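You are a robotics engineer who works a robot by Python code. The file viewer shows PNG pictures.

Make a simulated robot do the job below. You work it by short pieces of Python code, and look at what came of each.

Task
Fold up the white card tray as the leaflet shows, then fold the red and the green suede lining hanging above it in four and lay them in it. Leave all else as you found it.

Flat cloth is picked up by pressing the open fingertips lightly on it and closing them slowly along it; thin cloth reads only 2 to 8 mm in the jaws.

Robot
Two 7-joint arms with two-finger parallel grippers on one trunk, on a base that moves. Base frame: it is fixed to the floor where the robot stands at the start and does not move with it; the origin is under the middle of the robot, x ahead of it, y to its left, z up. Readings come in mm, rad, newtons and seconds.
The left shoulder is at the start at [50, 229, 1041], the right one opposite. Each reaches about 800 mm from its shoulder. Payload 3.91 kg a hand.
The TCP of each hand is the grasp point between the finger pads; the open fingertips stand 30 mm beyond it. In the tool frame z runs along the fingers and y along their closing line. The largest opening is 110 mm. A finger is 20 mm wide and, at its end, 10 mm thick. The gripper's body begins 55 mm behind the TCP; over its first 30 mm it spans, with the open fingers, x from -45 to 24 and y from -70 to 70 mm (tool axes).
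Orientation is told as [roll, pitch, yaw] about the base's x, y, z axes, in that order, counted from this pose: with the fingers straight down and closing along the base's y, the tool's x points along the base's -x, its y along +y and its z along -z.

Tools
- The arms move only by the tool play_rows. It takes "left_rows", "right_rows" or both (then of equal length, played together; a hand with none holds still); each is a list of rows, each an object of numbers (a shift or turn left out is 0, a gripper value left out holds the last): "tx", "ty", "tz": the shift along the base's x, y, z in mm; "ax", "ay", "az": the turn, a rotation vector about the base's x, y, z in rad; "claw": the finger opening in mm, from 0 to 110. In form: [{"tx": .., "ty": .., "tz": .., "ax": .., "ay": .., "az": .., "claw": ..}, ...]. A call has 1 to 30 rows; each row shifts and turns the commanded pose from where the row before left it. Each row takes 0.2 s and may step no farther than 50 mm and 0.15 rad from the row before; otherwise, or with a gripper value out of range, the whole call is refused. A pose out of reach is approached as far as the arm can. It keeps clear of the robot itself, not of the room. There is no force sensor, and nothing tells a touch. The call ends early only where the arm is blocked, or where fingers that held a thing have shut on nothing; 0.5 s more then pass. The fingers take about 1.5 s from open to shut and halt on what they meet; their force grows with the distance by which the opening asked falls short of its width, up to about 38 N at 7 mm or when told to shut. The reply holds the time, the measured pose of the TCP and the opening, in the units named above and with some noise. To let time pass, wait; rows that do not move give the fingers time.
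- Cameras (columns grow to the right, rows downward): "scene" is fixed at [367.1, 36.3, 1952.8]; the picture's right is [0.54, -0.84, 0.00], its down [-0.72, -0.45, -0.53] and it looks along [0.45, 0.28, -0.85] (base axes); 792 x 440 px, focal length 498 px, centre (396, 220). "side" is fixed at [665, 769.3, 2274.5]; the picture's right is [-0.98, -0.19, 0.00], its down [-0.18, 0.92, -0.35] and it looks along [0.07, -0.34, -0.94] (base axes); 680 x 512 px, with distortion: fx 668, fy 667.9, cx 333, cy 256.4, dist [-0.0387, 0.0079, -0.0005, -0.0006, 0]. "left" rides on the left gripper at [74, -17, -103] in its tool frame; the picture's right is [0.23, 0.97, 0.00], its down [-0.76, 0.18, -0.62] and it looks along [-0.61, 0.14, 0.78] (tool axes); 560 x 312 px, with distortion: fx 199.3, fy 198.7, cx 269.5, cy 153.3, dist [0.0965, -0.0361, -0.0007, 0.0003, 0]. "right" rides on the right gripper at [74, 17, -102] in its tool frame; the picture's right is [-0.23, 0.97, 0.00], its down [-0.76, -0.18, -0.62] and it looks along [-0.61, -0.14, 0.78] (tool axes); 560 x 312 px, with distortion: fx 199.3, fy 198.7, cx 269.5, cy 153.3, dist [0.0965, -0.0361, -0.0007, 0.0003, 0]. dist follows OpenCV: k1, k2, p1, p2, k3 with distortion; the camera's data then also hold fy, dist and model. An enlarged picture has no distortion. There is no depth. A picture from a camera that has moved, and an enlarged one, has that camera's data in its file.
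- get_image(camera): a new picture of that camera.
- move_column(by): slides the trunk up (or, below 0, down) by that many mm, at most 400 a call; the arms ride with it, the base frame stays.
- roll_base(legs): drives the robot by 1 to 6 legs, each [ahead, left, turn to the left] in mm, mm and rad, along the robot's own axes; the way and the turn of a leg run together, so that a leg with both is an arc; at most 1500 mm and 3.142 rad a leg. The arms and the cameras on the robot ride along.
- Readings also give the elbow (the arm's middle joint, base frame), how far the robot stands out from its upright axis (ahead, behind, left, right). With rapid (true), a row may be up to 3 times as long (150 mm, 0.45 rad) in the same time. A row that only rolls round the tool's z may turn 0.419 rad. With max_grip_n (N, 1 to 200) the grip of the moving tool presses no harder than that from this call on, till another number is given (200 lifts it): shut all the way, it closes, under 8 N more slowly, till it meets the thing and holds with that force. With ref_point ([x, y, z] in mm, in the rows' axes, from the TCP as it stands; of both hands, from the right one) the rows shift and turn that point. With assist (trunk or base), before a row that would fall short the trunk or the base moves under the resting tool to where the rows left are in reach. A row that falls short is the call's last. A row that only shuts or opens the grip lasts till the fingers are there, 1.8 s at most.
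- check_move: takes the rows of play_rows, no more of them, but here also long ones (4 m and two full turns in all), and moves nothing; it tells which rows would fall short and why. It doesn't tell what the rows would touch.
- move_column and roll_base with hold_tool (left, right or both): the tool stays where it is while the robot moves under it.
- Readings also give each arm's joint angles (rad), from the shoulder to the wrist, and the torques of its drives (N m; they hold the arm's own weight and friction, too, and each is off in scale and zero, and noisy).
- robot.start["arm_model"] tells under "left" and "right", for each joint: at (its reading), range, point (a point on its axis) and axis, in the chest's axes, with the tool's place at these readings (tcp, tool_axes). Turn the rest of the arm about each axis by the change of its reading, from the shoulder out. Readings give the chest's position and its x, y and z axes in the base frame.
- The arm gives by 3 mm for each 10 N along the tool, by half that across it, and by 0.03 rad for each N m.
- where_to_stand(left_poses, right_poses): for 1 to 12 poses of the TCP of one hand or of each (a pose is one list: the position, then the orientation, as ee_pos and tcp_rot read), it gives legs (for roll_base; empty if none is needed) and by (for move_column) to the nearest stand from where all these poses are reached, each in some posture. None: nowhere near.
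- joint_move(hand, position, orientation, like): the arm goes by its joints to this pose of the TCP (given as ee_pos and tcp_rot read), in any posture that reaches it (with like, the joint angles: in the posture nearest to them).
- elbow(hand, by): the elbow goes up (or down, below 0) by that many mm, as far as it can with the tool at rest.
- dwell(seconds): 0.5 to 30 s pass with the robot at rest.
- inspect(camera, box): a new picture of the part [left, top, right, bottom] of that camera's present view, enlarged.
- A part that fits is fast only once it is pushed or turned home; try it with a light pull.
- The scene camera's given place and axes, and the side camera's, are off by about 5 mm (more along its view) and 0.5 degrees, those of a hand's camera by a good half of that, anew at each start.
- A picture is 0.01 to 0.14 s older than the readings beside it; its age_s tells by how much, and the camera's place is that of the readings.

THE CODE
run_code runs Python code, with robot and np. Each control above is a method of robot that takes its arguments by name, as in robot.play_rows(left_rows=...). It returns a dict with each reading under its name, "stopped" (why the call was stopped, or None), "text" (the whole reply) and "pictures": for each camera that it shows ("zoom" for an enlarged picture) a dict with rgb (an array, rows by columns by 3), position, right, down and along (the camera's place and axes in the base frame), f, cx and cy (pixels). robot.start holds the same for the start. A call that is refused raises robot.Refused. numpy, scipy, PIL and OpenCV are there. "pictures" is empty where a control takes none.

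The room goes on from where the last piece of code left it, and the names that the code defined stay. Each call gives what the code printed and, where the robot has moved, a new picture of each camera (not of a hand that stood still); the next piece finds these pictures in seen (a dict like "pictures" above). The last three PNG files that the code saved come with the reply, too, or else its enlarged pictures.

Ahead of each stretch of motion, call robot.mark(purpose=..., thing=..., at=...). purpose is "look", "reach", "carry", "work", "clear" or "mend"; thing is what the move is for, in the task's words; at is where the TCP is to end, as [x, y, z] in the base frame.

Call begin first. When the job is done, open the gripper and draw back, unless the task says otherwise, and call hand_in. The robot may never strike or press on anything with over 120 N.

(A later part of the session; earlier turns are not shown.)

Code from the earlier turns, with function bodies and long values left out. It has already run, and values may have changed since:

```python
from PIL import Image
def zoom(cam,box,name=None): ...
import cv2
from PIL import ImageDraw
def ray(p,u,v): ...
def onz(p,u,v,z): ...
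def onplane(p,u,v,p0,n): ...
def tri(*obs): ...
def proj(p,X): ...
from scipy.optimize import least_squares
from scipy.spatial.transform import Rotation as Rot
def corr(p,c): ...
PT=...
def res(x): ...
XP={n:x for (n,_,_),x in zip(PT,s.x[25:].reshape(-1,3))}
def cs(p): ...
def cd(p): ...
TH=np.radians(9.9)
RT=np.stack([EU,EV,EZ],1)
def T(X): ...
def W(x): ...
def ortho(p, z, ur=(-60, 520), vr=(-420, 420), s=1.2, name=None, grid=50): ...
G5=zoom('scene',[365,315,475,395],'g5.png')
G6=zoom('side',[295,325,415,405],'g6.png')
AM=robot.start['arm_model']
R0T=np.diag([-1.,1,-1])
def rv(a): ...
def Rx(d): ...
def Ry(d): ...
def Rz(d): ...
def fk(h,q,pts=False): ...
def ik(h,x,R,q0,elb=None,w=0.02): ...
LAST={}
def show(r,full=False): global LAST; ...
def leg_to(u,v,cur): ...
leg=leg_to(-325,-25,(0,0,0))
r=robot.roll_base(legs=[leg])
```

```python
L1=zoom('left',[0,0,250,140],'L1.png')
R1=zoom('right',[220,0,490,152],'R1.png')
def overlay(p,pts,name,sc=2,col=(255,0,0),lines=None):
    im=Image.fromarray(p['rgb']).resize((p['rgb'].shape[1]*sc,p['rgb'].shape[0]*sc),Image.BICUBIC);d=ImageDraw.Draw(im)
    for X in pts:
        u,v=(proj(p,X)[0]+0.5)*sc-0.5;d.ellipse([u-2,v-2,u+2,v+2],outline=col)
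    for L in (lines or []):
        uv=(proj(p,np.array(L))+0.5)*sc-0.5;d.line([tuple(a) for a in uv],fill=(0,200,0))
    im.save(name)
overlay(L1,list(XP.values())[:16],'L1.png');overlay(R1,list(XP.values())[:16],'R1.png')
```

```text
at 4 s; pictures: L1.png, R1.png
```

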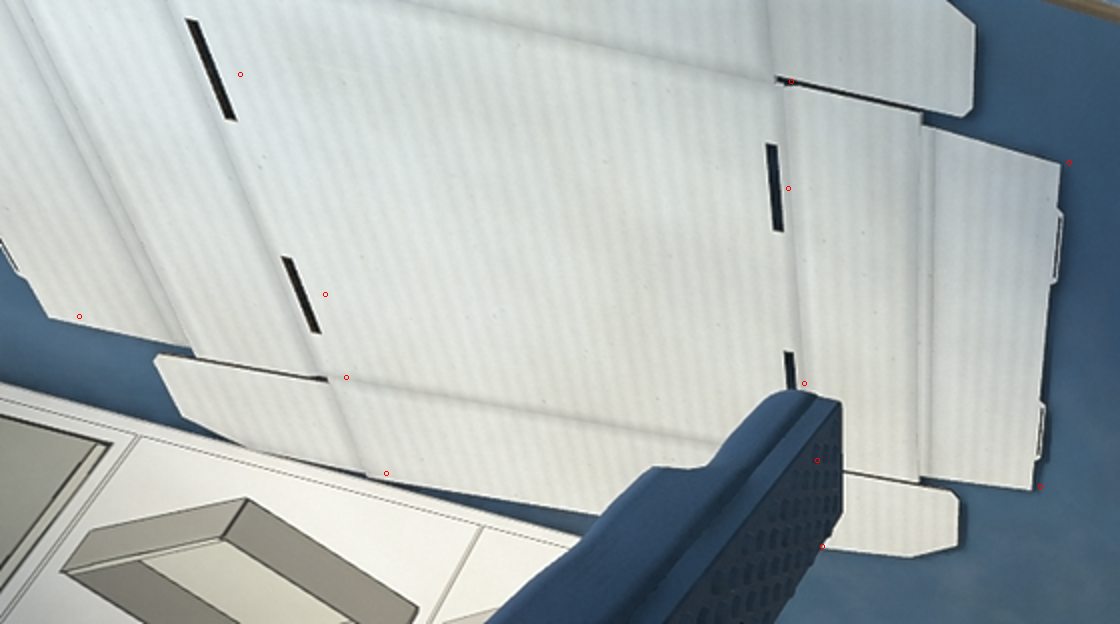

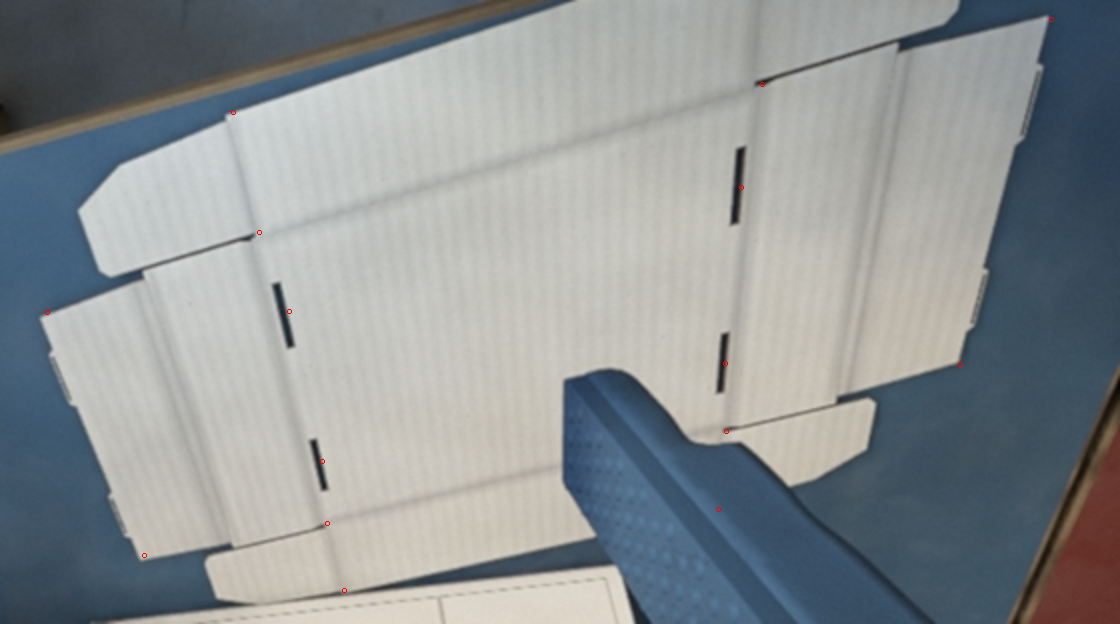

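```python
def h2(u,v): return ((u+0.5)/2-0.5,(v+0.5)/2-0.5)
OB={n:[({0:'scene',1:'side',2:'left',3:'right'}[c],p,u,v) for c,p,u,v in o] for n,pl,o in PT}
PLAN={n:pl for n,pl,o in PT}
for n,uv in dict(sRN=(211,70),sRF=(301,295),sLN=(774,188),iLN=(1060,164),iLF=(1033,490),iRF=(49,317),cRF=(326,379),cLN=(778,80),wRF=(366,474)).items(): OB[n].append(('left',L1,*h2(*uv)))
for n,uv in dict(sRN=(283,315),sRF=(318.5,465),sLN=(738,186),sLF=(722.5,363),iLN=(1049,16),iLF=(959,363),iRF=(139,559),iRN=(41,317),cRF=(324,526),cLN=(757,82),cLF=(724,430),cRN=(253,236),wRN=(226,115)).items(): OB[n].append(('right',R1,*h2(*uv)))
def camR(p): return np.stack([p['right'],p['down'],p['along']],1)
def corrm(p,c):
    Rm=camR(p);return corr(p,np.r_[Rm@c[:3],Rm@c[3:]])
def bundle():
    hp=[]
    for o in OB.values():
        for c,p,u,v in o:
            if c in('left','right') and not any(p is a for a in hp): hp.append(p)
    names=list(OB);nh=len(hp)
    sg=np.r_[[5,5,6,.0087,.0087,.0087]*2,[2,2,2,.004,.004,.004]*2,[2,2,2,.003,.003,.003]*nh]
    ci={'scene':0,'side':1,'left':2,'right':3};nc=len(sg)
    def res(x):
        c=x[:nc].reshape(-1,6);z=x[nc];X=x[nc+1:].reshape(-1,3);r=list(x[:nc]/sg);cache={}
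        for n,Xi in zip(names,X):
            for cam,p,u,v in OB[n]:
                if id(p) not in cache:
                    if ci[cam]<2: cache[id(p)]=corr(p,c[ci[cam]])
                    else: cache[id(p)]=corr(corrm(p,c[ci[cam]]),c[4+[i for i,a in enumerate(hp) if a is p][0]])
                r+=list((proj(cache[id(p)],Xi)[0]-[u,v])/(0.9 if PLAN[n] else 3.0))
            if PLAN[n]: r.append((Xi[2]-z)/0.7)
        return np.array(r)
    X0=np.array([XP[n] for n in names])
    s=least_squares(res,np.r_[np.zeros(nc),783,X0.ravel()],x_scale=np.r_[sg,1,np.ones(X0.size)])
    cov=np.linalg.inv(s.jac.T@s.jac);print('cost',s.cost,'z',s.x[nc],'sd',cov[nc,nc]**.5)
    return s.x[:nc].reshape(-1,6),dict(zip(names,s.x[nc+1:].reshape(-1,3)))
CC,XP=bundle();print(CC*[1,1,1,1000,1000,1000])
for n in XP: print(n,T(XP[n]))
```

```text
cost 14.813869816631472 z 783.1762010287755 sd 2.7618057312567057
[[-0.65 -0.29  4.94 -5.46 -5.92 -2.21]
 [ 0.94 -0.21 -0.91  3.01  2.06  2.15]
 [-0.22 -0.58  0.61 -1.72  4.73  0.47]
 [ 0.44  0.25 -0.31 -1.32  0.65  4.83]
 [ 0.41 -0.71  1.02  0.93 -1.5  -0.13]
 [-0.5   1.07 -0.62  0.76  0.46 -1.77]
 [-0.2  -0.38 -1.61  1.75  0.54  1.34]
 [ 0.25  0.1   0.76  0.59 -0.63  0.12]]
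sLF [177.76 176.   783.09]
sLN [ 91.53 171.84 783.44]
sRF [187.57 -37.12 783.27]
sRN [101.28 -40.94 783.47]
iLF [204.89 294.7  783.09]
iLN [ 53.59 287.2  783.13]
wLF [268.9  183.49 783.24]
wLN [  1.04 171.19 782.86]
cLN [ 51.21 174.73 783.33]
cLF [217.82 181.71 782.95]
cRN [ 61.66 -48.2  783.1 ]
cRF [228.2  -40.29 782.95]
iRF [ 225.99 -152.92  783.26]
iRN [  74.74 -159.64  783.29]
wRN [ 10.92 -49.49 783.28]
wRF [278.78 -37.03 783.08]
leafBL [295.68 128.71 790.83]
leafBR [ 256.54 -286.64  791.78]
redLL [ 388.47  356.3  1117.68]
redTR [ 397.59  125.84 1254.95]
grnTR [ 395.28 -114.29 1259.55]
at 4 s; pictures: none, as the robot has not moved
```

```python
def rpy2R(a): return Rot.from_euler('xyz',a).as_matrix()@R0T
def R2rpy(R): return Rot.from_matrix(R@R0T).as_euler('xyz')
def meas(h,r=None):
    r=r or LAST
    return T(r[h+'_ee_pos']),RT.T@rpy2R(r[h+'_tcp_rot'])
def chest(r=None):
    r=r or LAST
    return np.array(r['chest position']),np.array(r['chest axes']).T
def toC(x,R):
    c,A=chest();return A.T@(W(x)-c),A.T@RT@R
def fkT(h,q):
    c,A=chest();x,R,P,_=fk(h,q,True);return T(A@x+c),RT.T@A@R,T(P@A.T+c)
def at(pt,R,off): return np.array(pt,float)-R@np.array(off,float)
NAT=np.array([0.85,0.34,-1.04,1.35,1.17,-1.31,-0.8])
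def ikT(h,x,R,q0=NAT):
    sg=1 if h=='left' else -1
    return ik(h,*toC(x,R),np.array(q0),elb=np.array([200,420*sg,-180]))
BC=np.array([139.6,67.2,783.]);BA=2.7
RH_L=Rx(-28)@Rz(-90)@R0T
RH_R=Rx(28)@Rz(90)@R0T
RL0=Rz(BA)@RH_L;xL0=at(BC+Rz(BA)@[0,20,45],RL0,[10,0,30])
RR0=Rz(90)@R0T;xR0=np.array([150,-190,900.])
QQ={}
for h,x,R in(('right',xR0,RR0),('left',xL0,RL0)):
    q,e,el=ikT(h,x,R);QQ[h]=q;print(h,x,q,e)
    q0=np.array(LAST[h+'_joint angles'])
    for s in np.linspace(0,1,9):
        p,Rq,P=fkT(h,q0+(q-q0)*s);print('   tip',(p+30*Rq[:,2]).round(),'wrist',P[5].round(),'elb',P[3].round())
```

```text
right [ 150. -190.  900.] [ 0.9   0.52 -0.84  1.71  1.01 -1.95 -0.71] 0.0416498769553124
   tip [  29.  -57. 1081.] wrist [  29.  -56. 1301.] elb [ -12. -353. 1287.]
   tip [ -18.   52. 1111.] wrist [  47.  -63. 1287.] elb [   3. -358. 1250.]
   tip [ -12.  121. 1200.] wrist [  65.  -73. 1271.] elb [  12. -363. 1211.]
   tip [  68.  131. 1283.] wrist [  84.  -86. 1251.] elb [  16. -368. 1171.]
   tip [ 190.   88. 1297.] wrist [ 102. -102. 1227.] elb [  14. -373. 1131.]
   tip [ 293.   13. 1220.] wrist [ 119. -120. 1199.] elb [   6. -378. 1093.]
   tip [ 323.  -66. 1083.] wrist [ 134. -141. 1166.] elb [  -7. -383. 1056.]
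   tip [ 265. -134.  949.] wrist [ 144. -164. 1130.] elb [ -25. -389. 1021.]
   tip [ 150. -190.  870.] wrist [ 150. -190. 1090.] elb [ -47. -394.  990.]
left [138.41  92.43 859.18] [ 0.75  0.63 -0.84  1.73  1.29 -1.43 -0.73] 0.01848830680816399
   tip [  47.  346. 1081.] wrist [  46.  348. 1301.] elb [-222.  482. 1281.]
   tip [  48.  383. 1049.] wrist [  38.  404. 1268.] elb [-245.  502. 1235.]
   tip [  51.  399. 1005.] wrist [  34.  439. 1221.] elb [-255.  513. 1183.]
   tip [ 60. 392. 956.] wrist [  40.  451. 1167.] elb [-252.  513. 1129.]
   tip [ 75. 362. 909.] wrist [  55.  438. 1115.] elb [-236.  504. 1078.]
   tip [ 94. 310. 870.] wrist [  78.  400. 1070.] elb [-208.  484. 1034.]
   tip [114. 241. 844.] wrist [ 103.  341. 1040.] elb [-172.  456. 1000.]
   tip [131. 162. 832.] wrist [ 124.  267. 1026.] elb [-131.  420.  979.]
   tip [139.  78. 833.] wrist [ 134.  181. 1027.] elb [-88. 377. 972.]
at 4 s; pictures: none, as the robot has not moved
```

```python
def ikT(h,x,R,q0=NAT,elb=(150,480,-90)):
    sg=1 if h=='left' else -1
    return ik(h,*toC(x,R),np.array(q0),elb=np.array(elb)*[1,sg,1],w=0.3)
CMD={}
def jm(h,x,R,q):
    r=robot.joint_move(hand=h,position=[float(a) for a in W(x)],orientation=[float(a) for a in R2rpy(RT@R)],like=[float(a) for a in q])
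    CMD[h]=(np.array(x,float),R);show(r);return r
def mark(p,thing,x): robot.mark(purpose=p,thing=thing,at=[round(float(a),1) for a in W(x)])
xR0=np.array([85,-190,885.])
q,e,el=ikT('right',xR0,RR0);print(q,e);QQ['right']=q
q0=np.array(LAST['right_joint angles']);um=0
for s in np.linspace(0,1,17):
    p,Rq,P=fkT('right',q0+(q-q0)*s);um=max(um,(p+30*Rq[:,2])[0])
print('max u',um)
xL0=at(BC+Rz(BA)@[0,20,25],RL0,[10,0,30])
QQ['left'],e,el=ikT('left',xL0,RL0);print(QQ['left'],e)
assert um<300
mark('reach','white card tray',xR0);jm('right',xR0,RR0,QQ['right'])
xL0=at(BC+Rz(BA)@[0,20,60],RL0,[10,0,30])
mark('reach','white card tray',xL0);jm('left',xL0,RL0,QQ['left'])
```

```text
[ 1.06  0.8  -1.22  2.    1.24 -1.67 -0.45] 11.500202455190342
max u 247.00466971999302
[ 1.01  0.79 -1.29  1.74  1.48 -1.1  -0.71] 10.567084727427915
t=9.1 stopped=None
 left T=[  47.3  346.3 1112.2] w=109.9 q=[-0.26  2.01  0.49  1.92  2.04 -1.6   0.53] tq=[ 8.46  8.72  5.26 -2.92  0.07 -0.13 -0.14]
 right T=[  85.6 -189.9  884.6] w=109.9 q=[ 1.06  0.75 -1.21  1.97  1.23 -1.7  -0.44] tq=[ 9.68  2.45  6.38  1.63  0.03 -0.23  0.02]
t=12.7 stopped=None
 left T=[138.7  92.6 874.1] w=109.9 q=[ 1.06  0.77 -1.23  1.74  1.5  -1.21 -0.67] tq=[13.3   1.44  6.15  1.39  0.24  0.26 -0.09]
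 right T=[  86.  -189.7  884.8] w=109.9 q=[ 1.06  0.75 -1.21  1.97  1.23 -1.7  -0.44] tq=[ 9.06  4.01  7.02  2.09  0.08 -0.16  0.03]
at 13 s; pictures: scene, right, left, side
```

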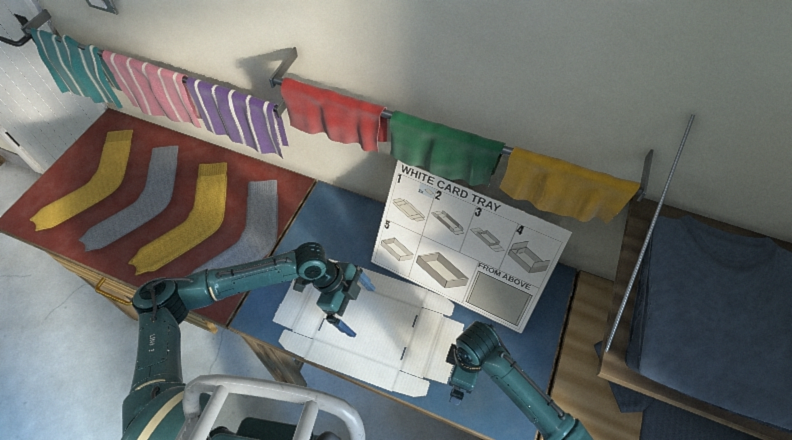

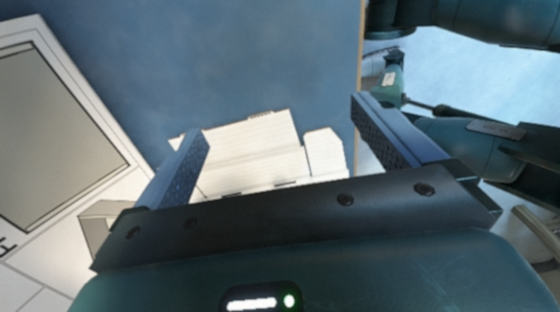

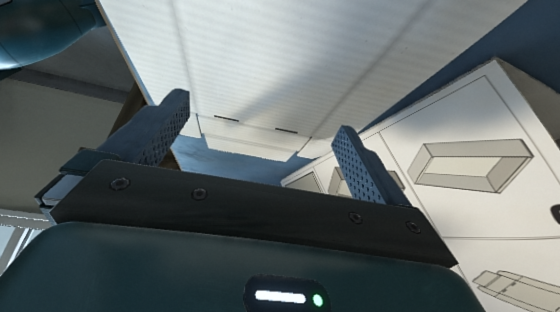

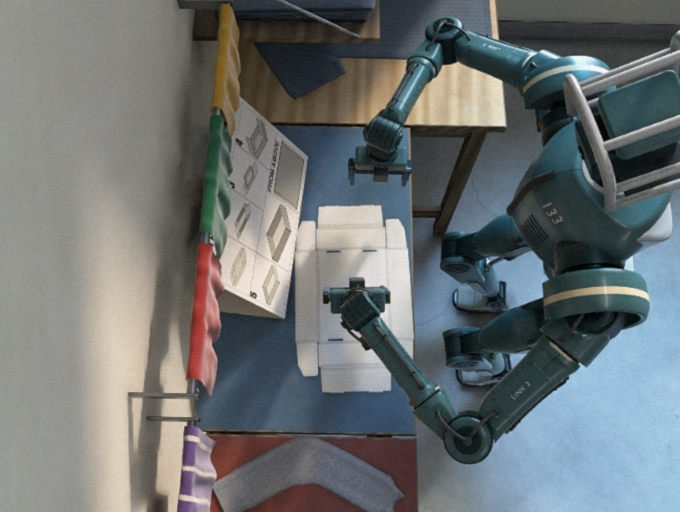

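```python
from scipy.spatial.transform import Slerp
CLAW={'left':110.,'right':110.}
def interp(x0,R0,x1,R1,s):
    return x0+(x1-x0)*s, rv(Rot.from_matrix(R1@R0.T).as_rotvec()*s)@R0
def seq(h,wps,v=35,w=0.13,start=None):
    """wps: list of (x,R,claw,n); None keeps; n None = by speed. Returns poses."""
    x,R=(start or CMD[h])[:2];c=CLAW[h] if start is None or len(start)<3 else start[2];out=[]
    for wp in wps:
        wp=list(wp)+[None]*(4-len(wp))
        x1=x if wp[0] is None else np.array(wp[0],float);R1=R if wp[1] is None else wp[1];c1=c if wp[2] is None else float(wp[2])
        nmin=max(np.linalg.norm(x1-x)/48,Rot.from_matrix(R1@R.T).magnitude()/0.145)
        n=wp[3] or max(np.linalg.norm(x1-x)/v,Rot.from_matrix(R1@R.T).magnitude()/w,abs(c1-c)/15,1)
        n=int(np.ceil(max(n,nmin)-1e-6))
        for i in range(1,n+1): out.append(interp(x,R,x1,R1,i/n)+(c1,))
        x,R,c=x1,R1,c1
    return out
def torows(h,ps):
    x,R=CMD[h];c=CLAW[h];rows=[]
    for x1,R1,c1 in ps:
        d=RT@(x1-x);a=RT@Rot.from_matrix(R1@R.T).as_rotvec()
        row=dict(tx=float(d[0]),ty=float(d[1]),tz=float(d[2]),ax=float(a[0]),ay=float(a[1]),az=float(a[2]))
        if c1!=c: row['claw']=float(c1)
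        rows.append(row);x,R,c=x1,R1,c1
    return rows
def play(L=None,R=None,check=False,quiet=False,**kw):
    P={h:list(p) for h,p in(('left',L),('right',R)) if p}
    n=max(len(p) for p in P.values())
    for h in P: P[h]+=[P[h][-1]]*(n-len(P[h]))
    if check:
        st=max(1,int(np.ceil(n/30)));idx=list(range(n-1,-1,-st))[::-1]
        r=robot.check_move(**{h+'_rows':torows(h,[P[h][i] for i in idx]) for h in P});print(r['text']);return r
    for i in range(0,n,30):
        r=robot.play_rows(**{h+'_rows':torows(h,P[h][i:i+30]) for h in P},**kw)
        for h in P: CMD[h]=P[h][i:i+30][-1][:2];CLAW[h]=P[h][i:i+30][-1][2]
        if r['stopped']:
            show(r,True);raise RuntimeError('stopped: '+str(r['stopped']))
    if not quiet: show(r)
    else: globals()['LAST']=r
    for h in P:
        x,Rm=meas(h);print('  lag',h,(x-CMD[h][0]).round(1),(1000*Rot.from_matrix(Rm@CMD[h][1].T).as_rotvec()).round())
    return r
def jac(h,q):
    c,A=chest();x,R,P,Ax=fk(h,q,True)
    return (np.cross(Ax,x-P)@A.T@RT).T/1000,(Ax@A.T@RT).T
def dforce(h,r0,r1):
    Jv,_=jac(h,r1[h+'_joint angles']);d=np.array(r1[h+'_joint torques'])-r0[h+'_joint torques']
    wt=np.array([1,1,1,1,4,4,4.]);return np.linalg.lstsq(Jv.T*wt[:,None],d*wt,rcond=None)[0]
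r0=LAST
tgt=at(BC+Rz(BA)@[0,20,-1],RL0,[10,0,30])
mark('reach','white card tray',tgt)
r=play(L=seq('left',[(tgt+[0,0,10],None,80,3),(tgt,None,None,2)]))
print(dforce('left',r0,r))
```

```text
t=14.1 stopped=None
 left T=[138.8  92.6 812.5] w=79.9 q=[ 0.96  0.73 -1.27  1.65  1.44 -1.11 -0.75] tq=[13.33  1.74  5.74  1.84  0.29  0.24 -0.12]
 right T=[  85.9 -189.8  884.8] w=109.9 q=[ 1.06  0.75 -1.21  1.97  1.23 -1.7  -0.44] tq=[ 9.41  2.98  6.98  2.05  0.06 -0.11  0.07]
  lag left [ 0.4  0.2 -0.7] [ 4. -1. -4.]
[-0.49  0.13  0.23]
at 14 s; pictures: scene, left, side
```

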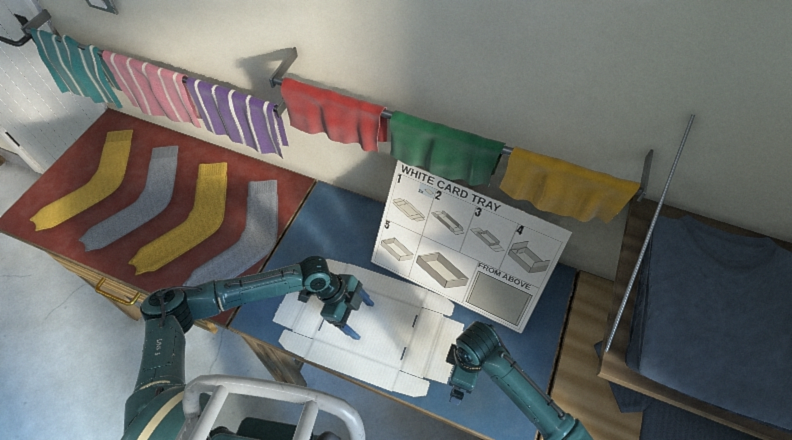

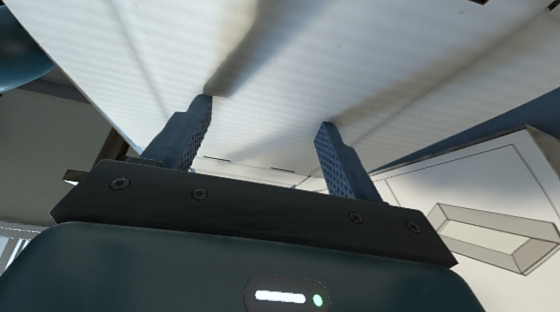

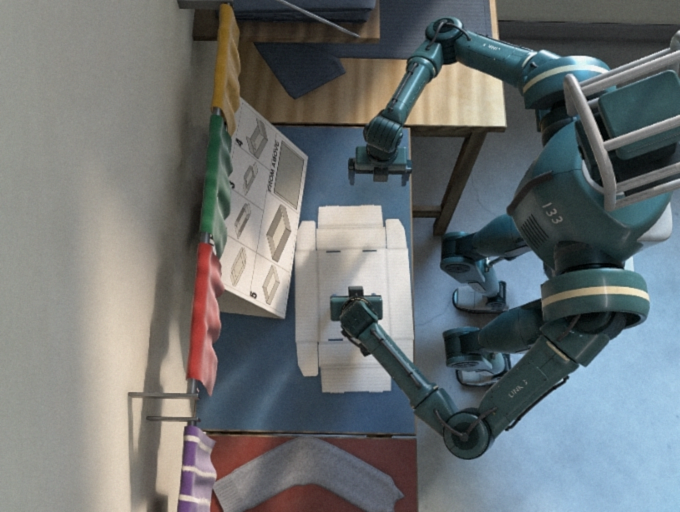

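```python
Z=zoom('left',[180,60,370,150],'z1.png')
Z2=zoom('scene',[300,280,400,350],'z2.png')
```

```text
at 14 s; pictures: z1.png, z2.png
```

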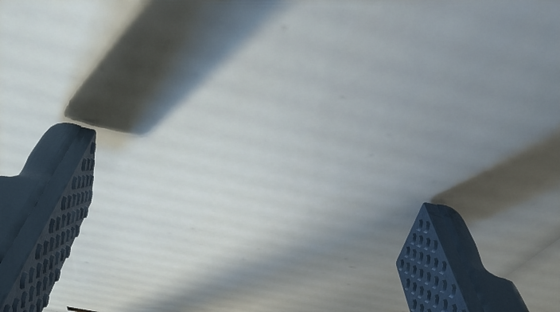

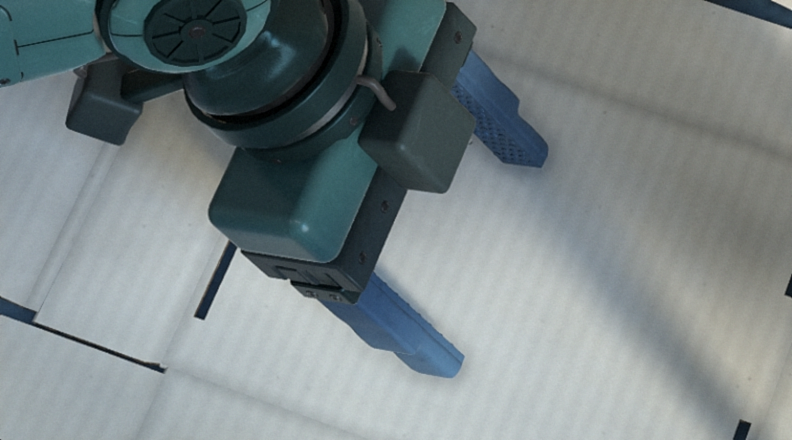

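```python
r0=LAST
tgt=CMD['left'][0]+[0,0,-4]
mark('work','white card tray',tgt)
r=play(L=seq('left',[(tgt,None,None,2)]))
print(dforce('left',r0,r))
Z=zoom('left',[180,60,370,150],'z1.png')
```

```text
t=14.9 stopped=None
 left T=[138.8  92.6 812. ] w=80.2 q=[ 0.96  0.73 -1.26  1.65  1.44 -1.11 -0.75] tq=[11.41  2.07  4.4   1.   -0.07  0.09 -0.18]
 right T=[  85.6 -189.7  885. ] w=109.9 q=[ 1.06  0.75 -1.21  1.97  1.23 -1.7  -0.44] tq=[ 9.32  3.19  7.01  2.21  0.16 -0.23  0.13]
  lag left [0.4 0.2 2.8] [ 2.  0. -2.]
[ 0.95 -0.33 -5.06]
at 15 s; pictures: scene, side, z1.png
```

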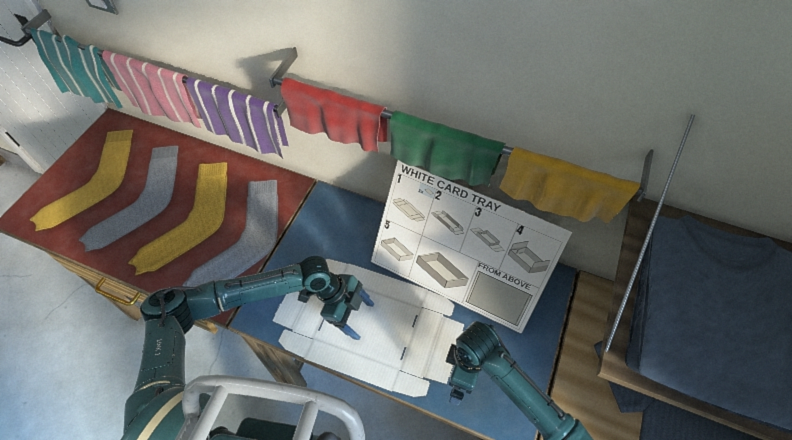

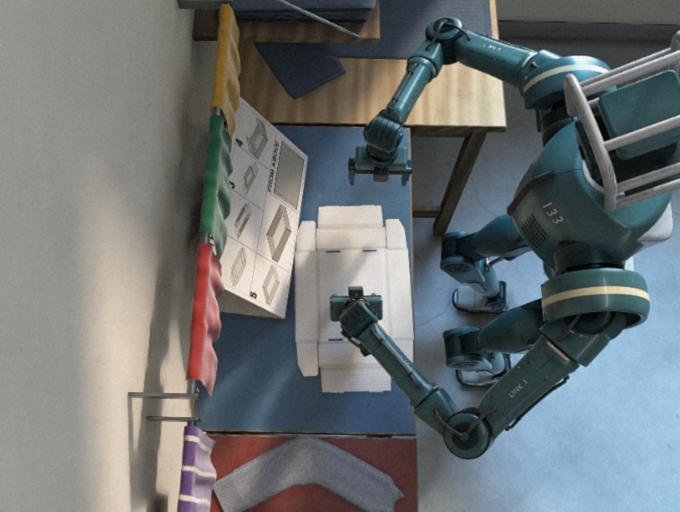

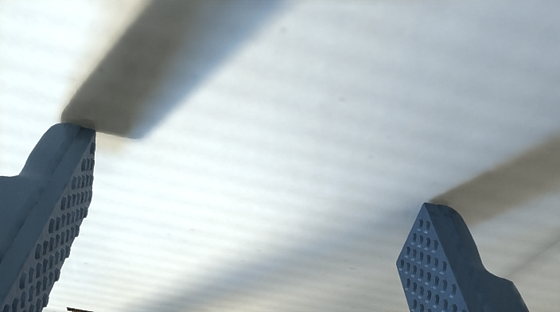

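```python
BC2=np.array([100,-30,783.])
xL=at(BC2+[0,20,-5],RH_L,[10,0,30])
RRf=Ry(3.5)@Rz(90)@R0T
xR=at([244,-92,810],RRf,[0,-50,30])
Lp=seq('left',[(CMD['left'][0]+[-8,-2,0],None,None,1),(xL,RH_L,None,7)])
Rp=seq('right',[(xR+[-20,-60,25],RRf,100,5),(xR,None,None,4)])
play(Lp,Rp,check=True)
mark('work','white card tray',xL)
r=play(Lp,Rp)
```

```text
every row is in reach
t=17.8 stopped=None
 left T=[100.9  -3.7 811.9] w=79.9 q=[ 0.96  0.54 -1.34  1.72  1.28 -1.11 -0.51] tq=[10.49 -0.1   3.48  1.46  0.21  0.17 -0.14]
 right T=[195.8 -92.3 842.6] w=100.1 q=[ 1.15  0.27 -1.27  1.24  1.17 -1.64 -0.66] tq=[11.82  1.05  6.25  2.43  0.1  -0.13  0.09]
  lag left [0.9 1.  2.7] [-0.  2.  3.]
  lag right [-0.1 -0.3 -0.4] [-0. -2. -2.]
at 18 s; pictures: scene, right, left, side
```

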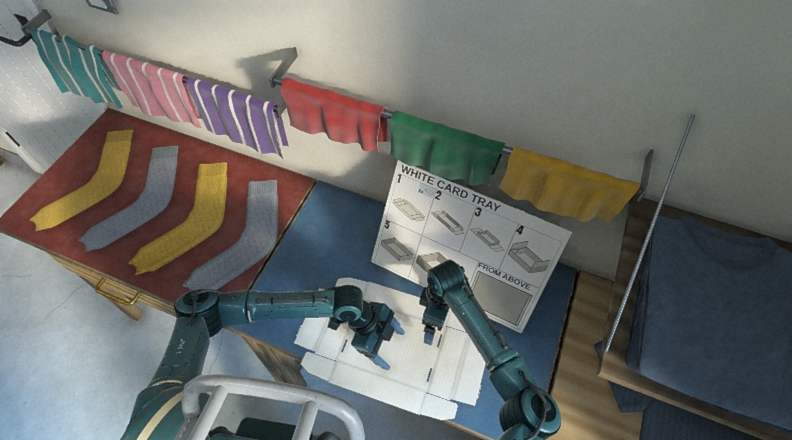

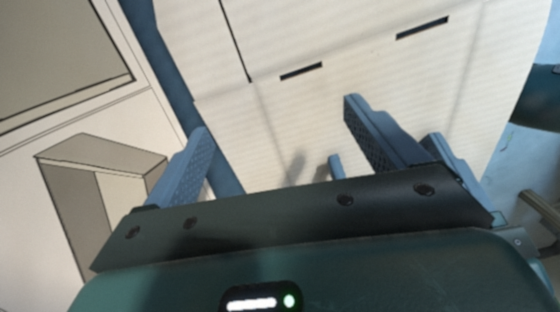

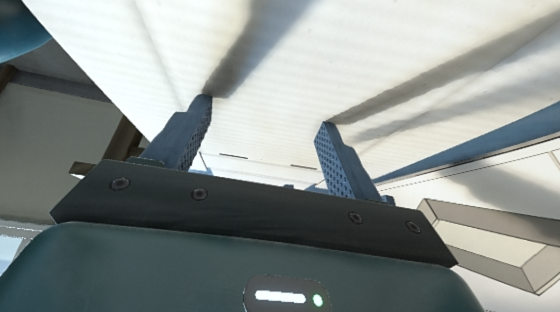

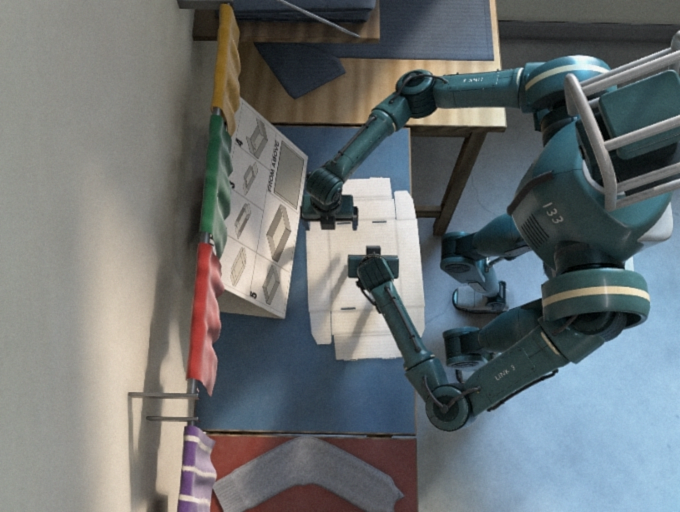

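```python
def ch(p,h): return corrm(p,CC[2 if h=='left' else 3])
def Zs(box,name=None): return cs(zoom('scene',box,name))
def Zd(box,name=None): return cd(zoom('side',box,name))
def Zh(h,box,name=None): return ch(zoom(h,box,name),h)
pa=Zs([290,270,500,430]);pb=Zd([290,165,440,370])
ortho(pa,783,ur=(-70,300),vr=(-280,260),s=1.8,name='o1.png');ortho(pb,783,ur=(-70,300),vr=(-280,260),s=1.8,name='o2.png')
ortho(ch(seen['right'],'right'),783,ur=(50,300),vr=(-220,60),s=3,name='o3.png',grid=20)
```

```text
at 18 s; pictures: o1.png, o2.png, o3.png
```

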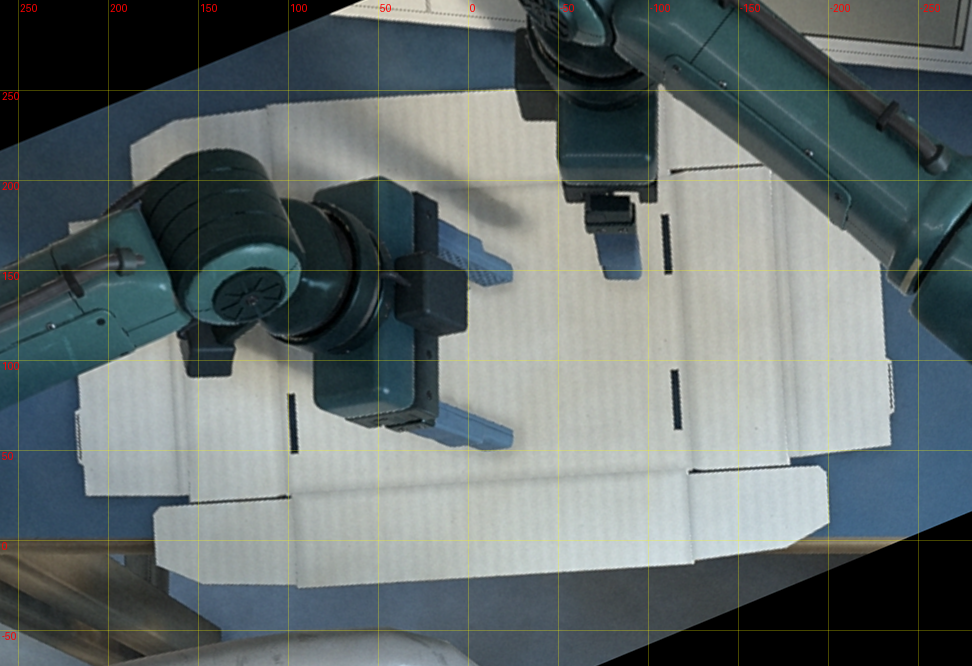

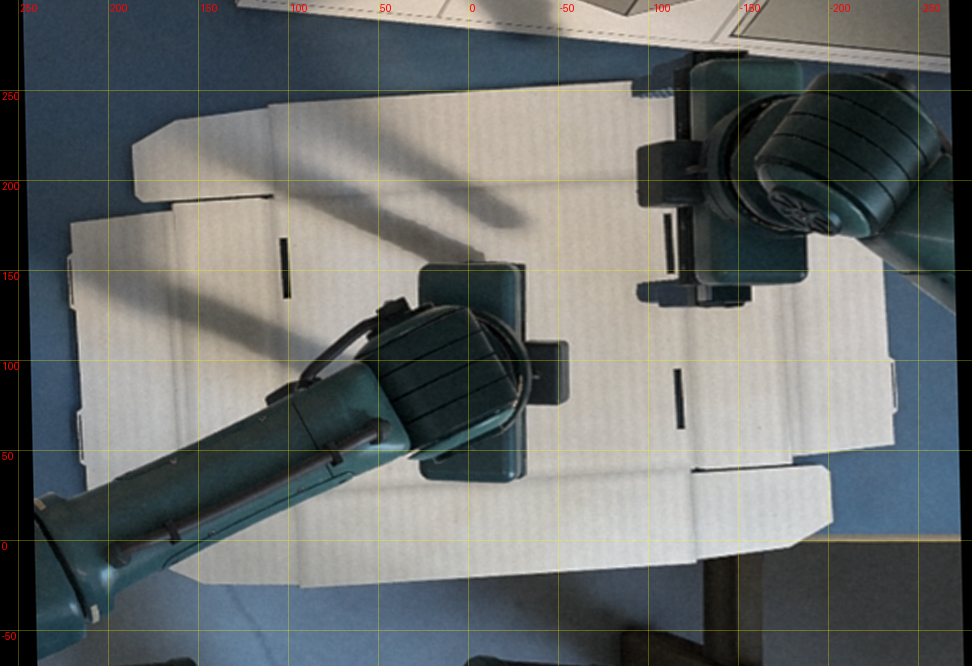

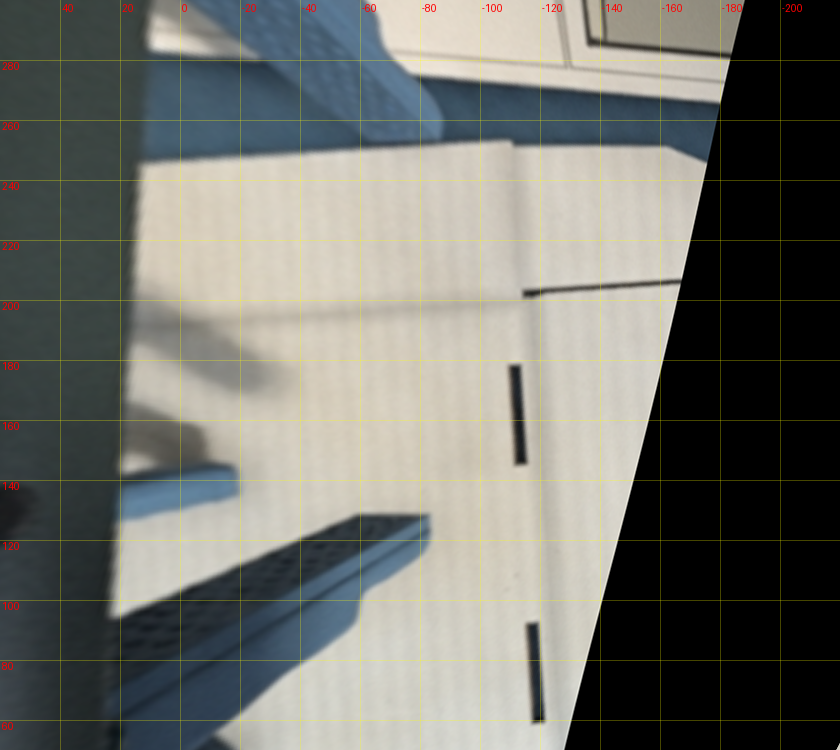

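```python
BC=np.array([114.0,-7.,0]);BA=3.6
def Bp(a,b,z): return BC+Rz(BA)@np.array([a,b,z],float)
def Bi(x): return Rz(-BA)@(np.array(x,float)-BC)
ZT=779.8
RRf=Rz(BA)@Ry(4)@Rz(90)@R0T
x1=at(Bp(138,-89,ZT-0.6),RRf,[0,-50,30]);print(x1,Bp(133,-89,0))
r0=LAST
mark('reach','white card tray, far wall',x1)
Rp=seq('right',[(x1+[0,0,10],RRf,None,3),(x1,None,None,3)])
Lp=seq('left',[(CMD['left'][0]+[0,0,-3],None,None,3)])
r=play(Lp,Rp)
print(dforce('right',r0,r),dforce('left',r0,r))
Z=Zh('right',[150,70,290,190],'z1.png')
```

```text
[209.62 -90.16 812.61] [252.33 -87.47   0.  ]
t=19.3 stopped=None
 left T=[100.9  -3.7 811.8] w=79.9 q=[ 0.96  0.54 -1.34  1.71  1.28 -1.1  -0.51] tq=[ 8.78 -0.23  2.23  0.7   0.11 -0.16 -0.22]
 right T=[208.6 -89.9 814.4] w=99.8 q=[ 1.13  0.21 -1.29  1.1   1.15 -1.57 -0.8 ] tq=[10.77  1.41  4.79  2.25 -0.12 -0.16  0.11]
  lag left [0.9 1.  5.6] [-3. -0.  4.]
  lag right [-1.   0.2  1.8] [ 0. -7. -2.]
[ 0.38 -0.6  -2.94] [-0.28 -0.53 -4.21]
at 19 s; pictures: scene, right, side, z1.png
```

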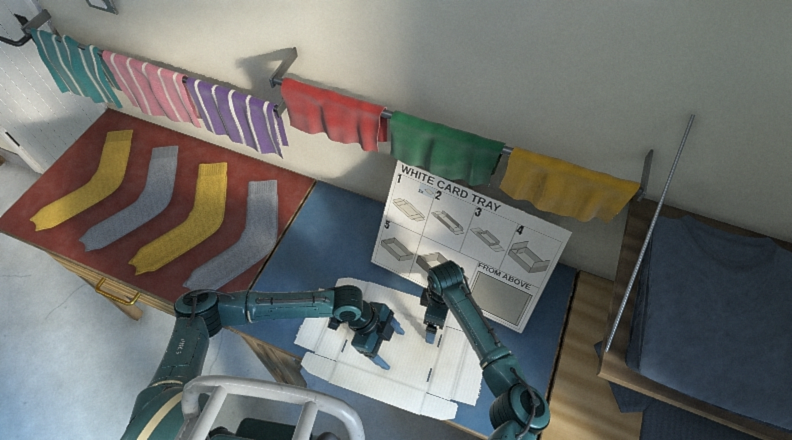

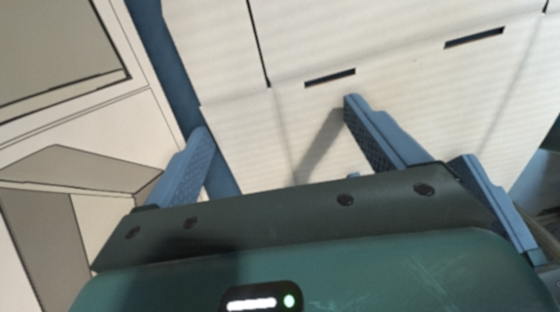

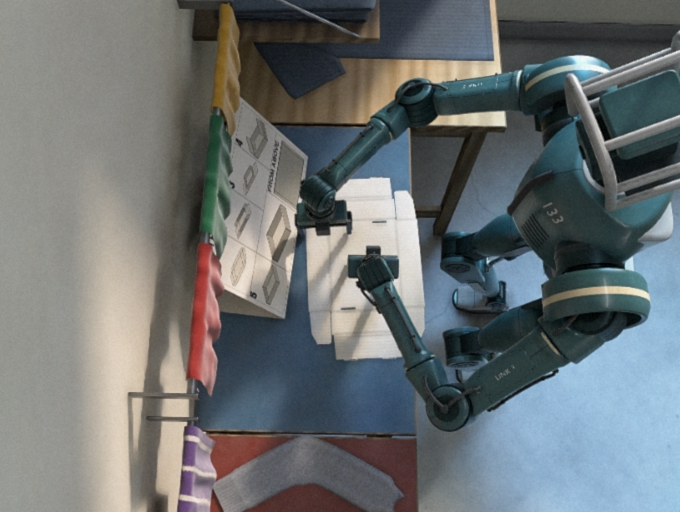

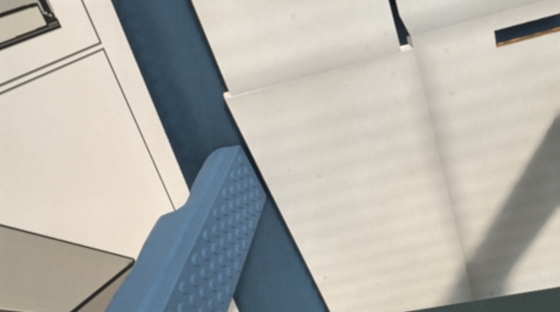

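```python
r0=LAST
mark('work','white card tray, far wall',CMD['right'][0]+[-3,0,16])
r=play(R=seq('right',[(CMD['right'][0]+[0,0,0.8],None,84,3)]),max_grip_n=7)
print(dforce('right',r0,r),dforce('left',r0,r))
Z=Zh('right',[150,70,290,190],'z1.png')
w=r['right_gripper_width']
if 86<w<98:
    x=CMD['right'][0];ea=Rz(BA)@[1,0,0]
    r=play(R=seq('right',[(x+[0,0,4],None,None,1),(x+[0,0,10]-0.8*ea,None,None,1),(x+[0,0,16]-2.2*ea,None,None,1)]))
    Z=Zh('right',[150,70,290,190],'z2.png')
    Zs([370,270,500,380],'z3.png')
```

```text
t=21.6 stopped=None
 left T=[100.1  -4.  811.7] w=79.9 q=[ 0.96  0.54 -1.34  1.72  1.28 -1.1  -0.51] tq=[ 9.54  0.58  2.76 -0.14 -0.47  0.07 -0.11]
 right T=[211.2 -91.1 813.8] w=84.0 q=[ 1.13  0.21 -1.29  1.09  1.15 -1.57 -0.8 ] tq=[10.26 -1.03  5.    4.    1.5  -1.15  0.02]
  lag right [ 1.5 -0.9  0.4] [  1. -14.  -0.]
[-9.29  1.52  5.21] [ 3.38  0.1  -0.98]
at 22 s; pictures: scene, right, side, z1.png
```

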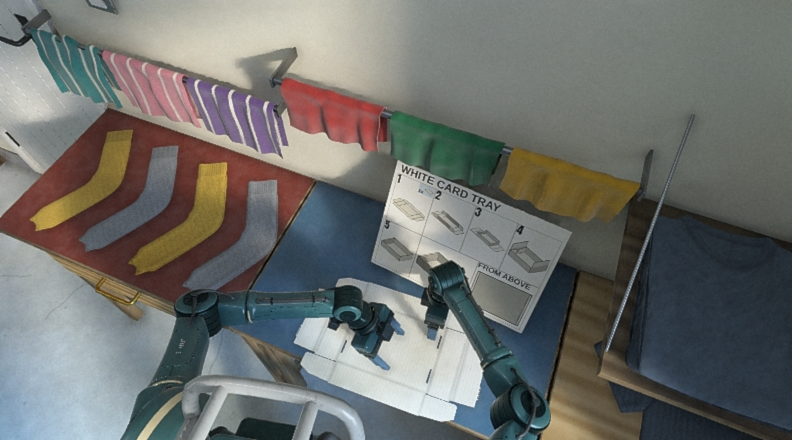

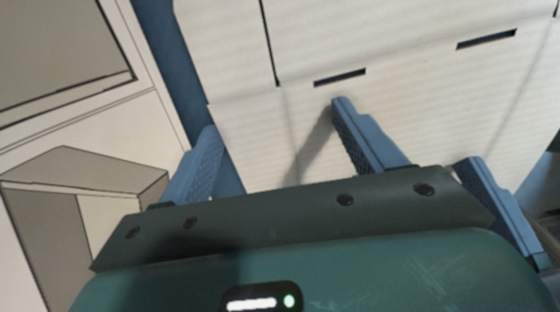

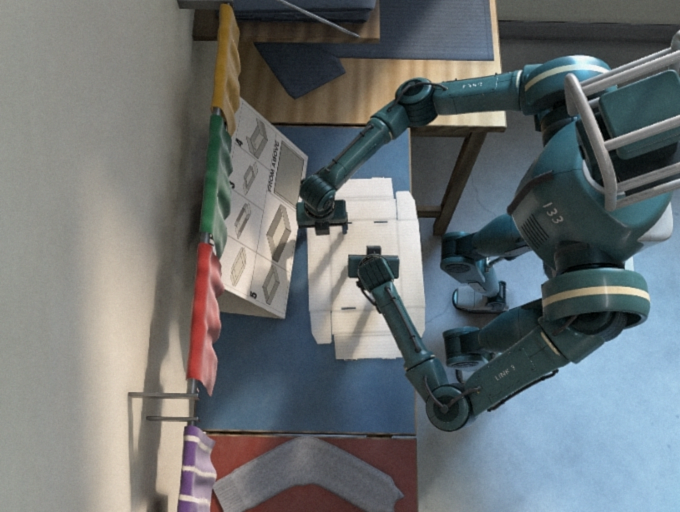

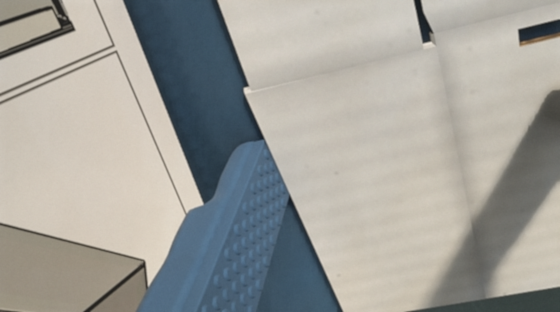

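```python
r0=LAST
x=CMD['right'][0];ea=Rz(BA)@[1,0,0];XF0=x.copy()
mark('work','white card tray, far wall',x+[-3,0,17])
r=play(R=seq('right',[(x+[0,0,4]-0.3*ea,None,None,1),(x+[0,0,10]-1.2*ea,None,None,1),(x+[0,0,17]-3*ea,None,None,1)]))
print(dforce('right',r0,r),dforce('left',r0,r))
Z=Zh('right',[130,50,310,200],'z2.png')
Zs([300,260,500,380],'z3.png')
```

```text
t=23.1 stopped=None
 left T=[ 99.9  -4.4 811.6] w=79.9 q=[ 0.96  0.54 -1.34  1.71  1.28 -1.11 -0.51] tq=[ 9.28  0.5   2.51 -0.26 -0.52  0.23 -0.08]
 right T=[206.3 -90.4 830.7] w=83.3 q=[ 1.14  0.23 -1.28  1.14  1.17 -1.61 -0.78] tq=[12.54 -0.08  6.37  2.24  0.16 -0.31  0.05]
  lag right [-0.3 -0.1  0.3] [ 2. -4.  4.]
[ 8.14 -0.73 -0.32] [ 0.66 -1.09 -1.22]
at 23 s; pictures: scene, right, side, z2.png, z3.png
```

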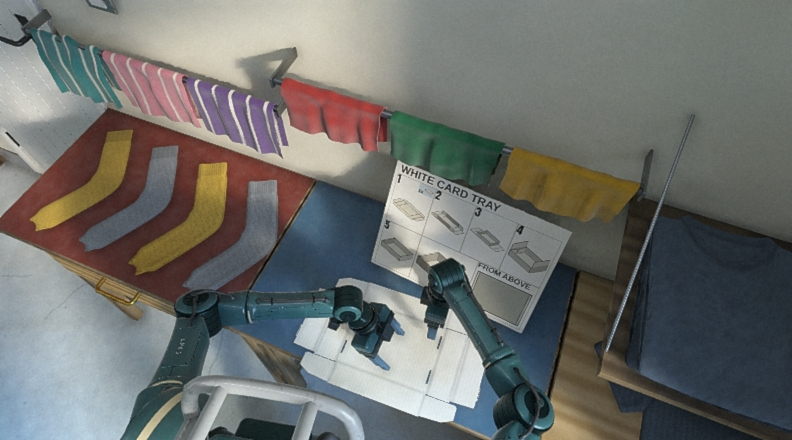

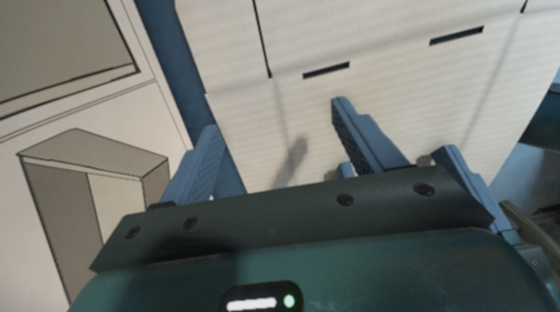

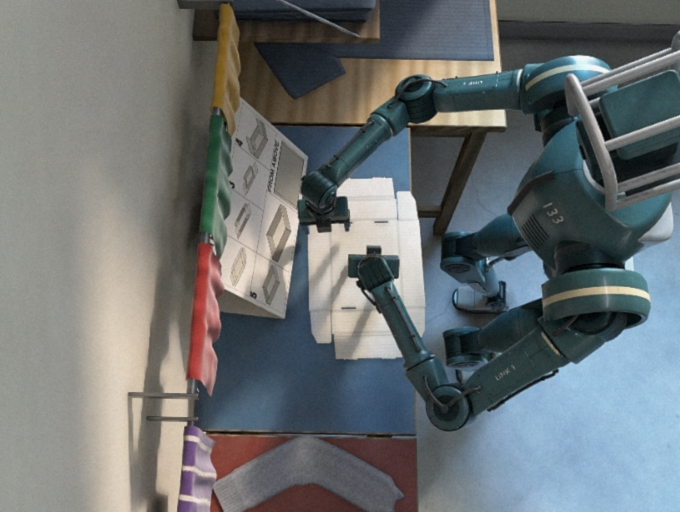

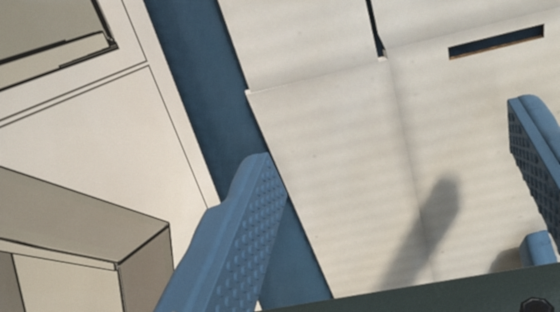

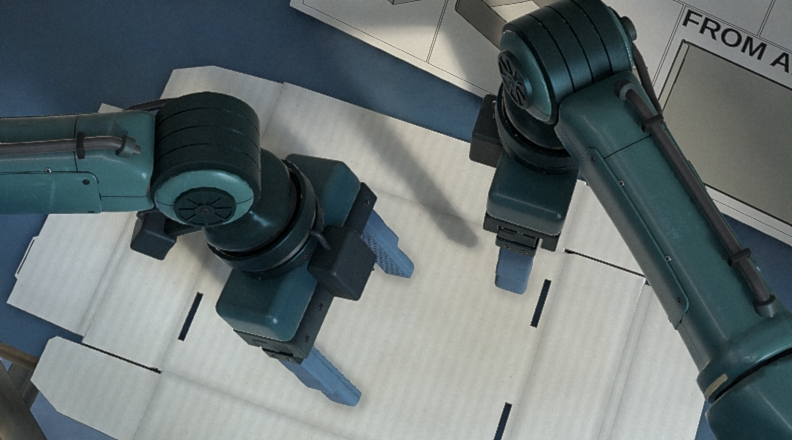

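```python
def orthoB(p,c,ang,z,ar,br,s,name,grid=10):
    bs=np.arange(br[1],br[0],-1/s);As=np.arange(ar[1],ar[0],-1/s)
    Bg,Ag=np.meshgrid(bs,As);P=np.stack([Ag.ravel(),Bg.ravel(),np.zeros(Ag.size)],1)@Rz(ang).T+[c[0],c[1],z]
    uv=proj(p,W(P)).astype(np.float32).reshape(Ag.shape+(2,))
    im=Image.fromarray(cv2.remap(np.ascontiguousarray(p['rgb']),uv[...,0],uv[...,1],cv2.INTER_CUBIC));d=ImageDraw.Draw(im,'RGBA')
    for b in range(int(np.ceil(br[0]/grid))*grid,int(br[1]),grid):
        x=(br[1]-b)*s;d.line([x,0,x,im.size[1]],fill=(255,255,0,50));d.text((x+1,2),str(b),fill=(255,0,0))
    for a in range(int(np.ceil(ar[0]/grid))*grid,int(ar[1]),grid):
        y=(ar[1]-a)*s;d.line([0,y,im.size[0],y],fill=(255,255,0,50));d.text((2,y),str(a),fill=(255,0,0))
    im.save(name)
c0=T((XP['sLF']+XP['sLN']+XP['sRF']+XP['sRN'])/4);print(c0)
orthoB(cd(G6),c0,2.68,783.2,(-140,140),(80,235),4,'o1.png')
orthoB(cs(G5),c0,2.68,783.2,(-140,100),(-235,-60),4,'o2.png')
```

```text
[139.54  67.44 783.32]
at 23 s; pictures: o1.png, o2.png
```

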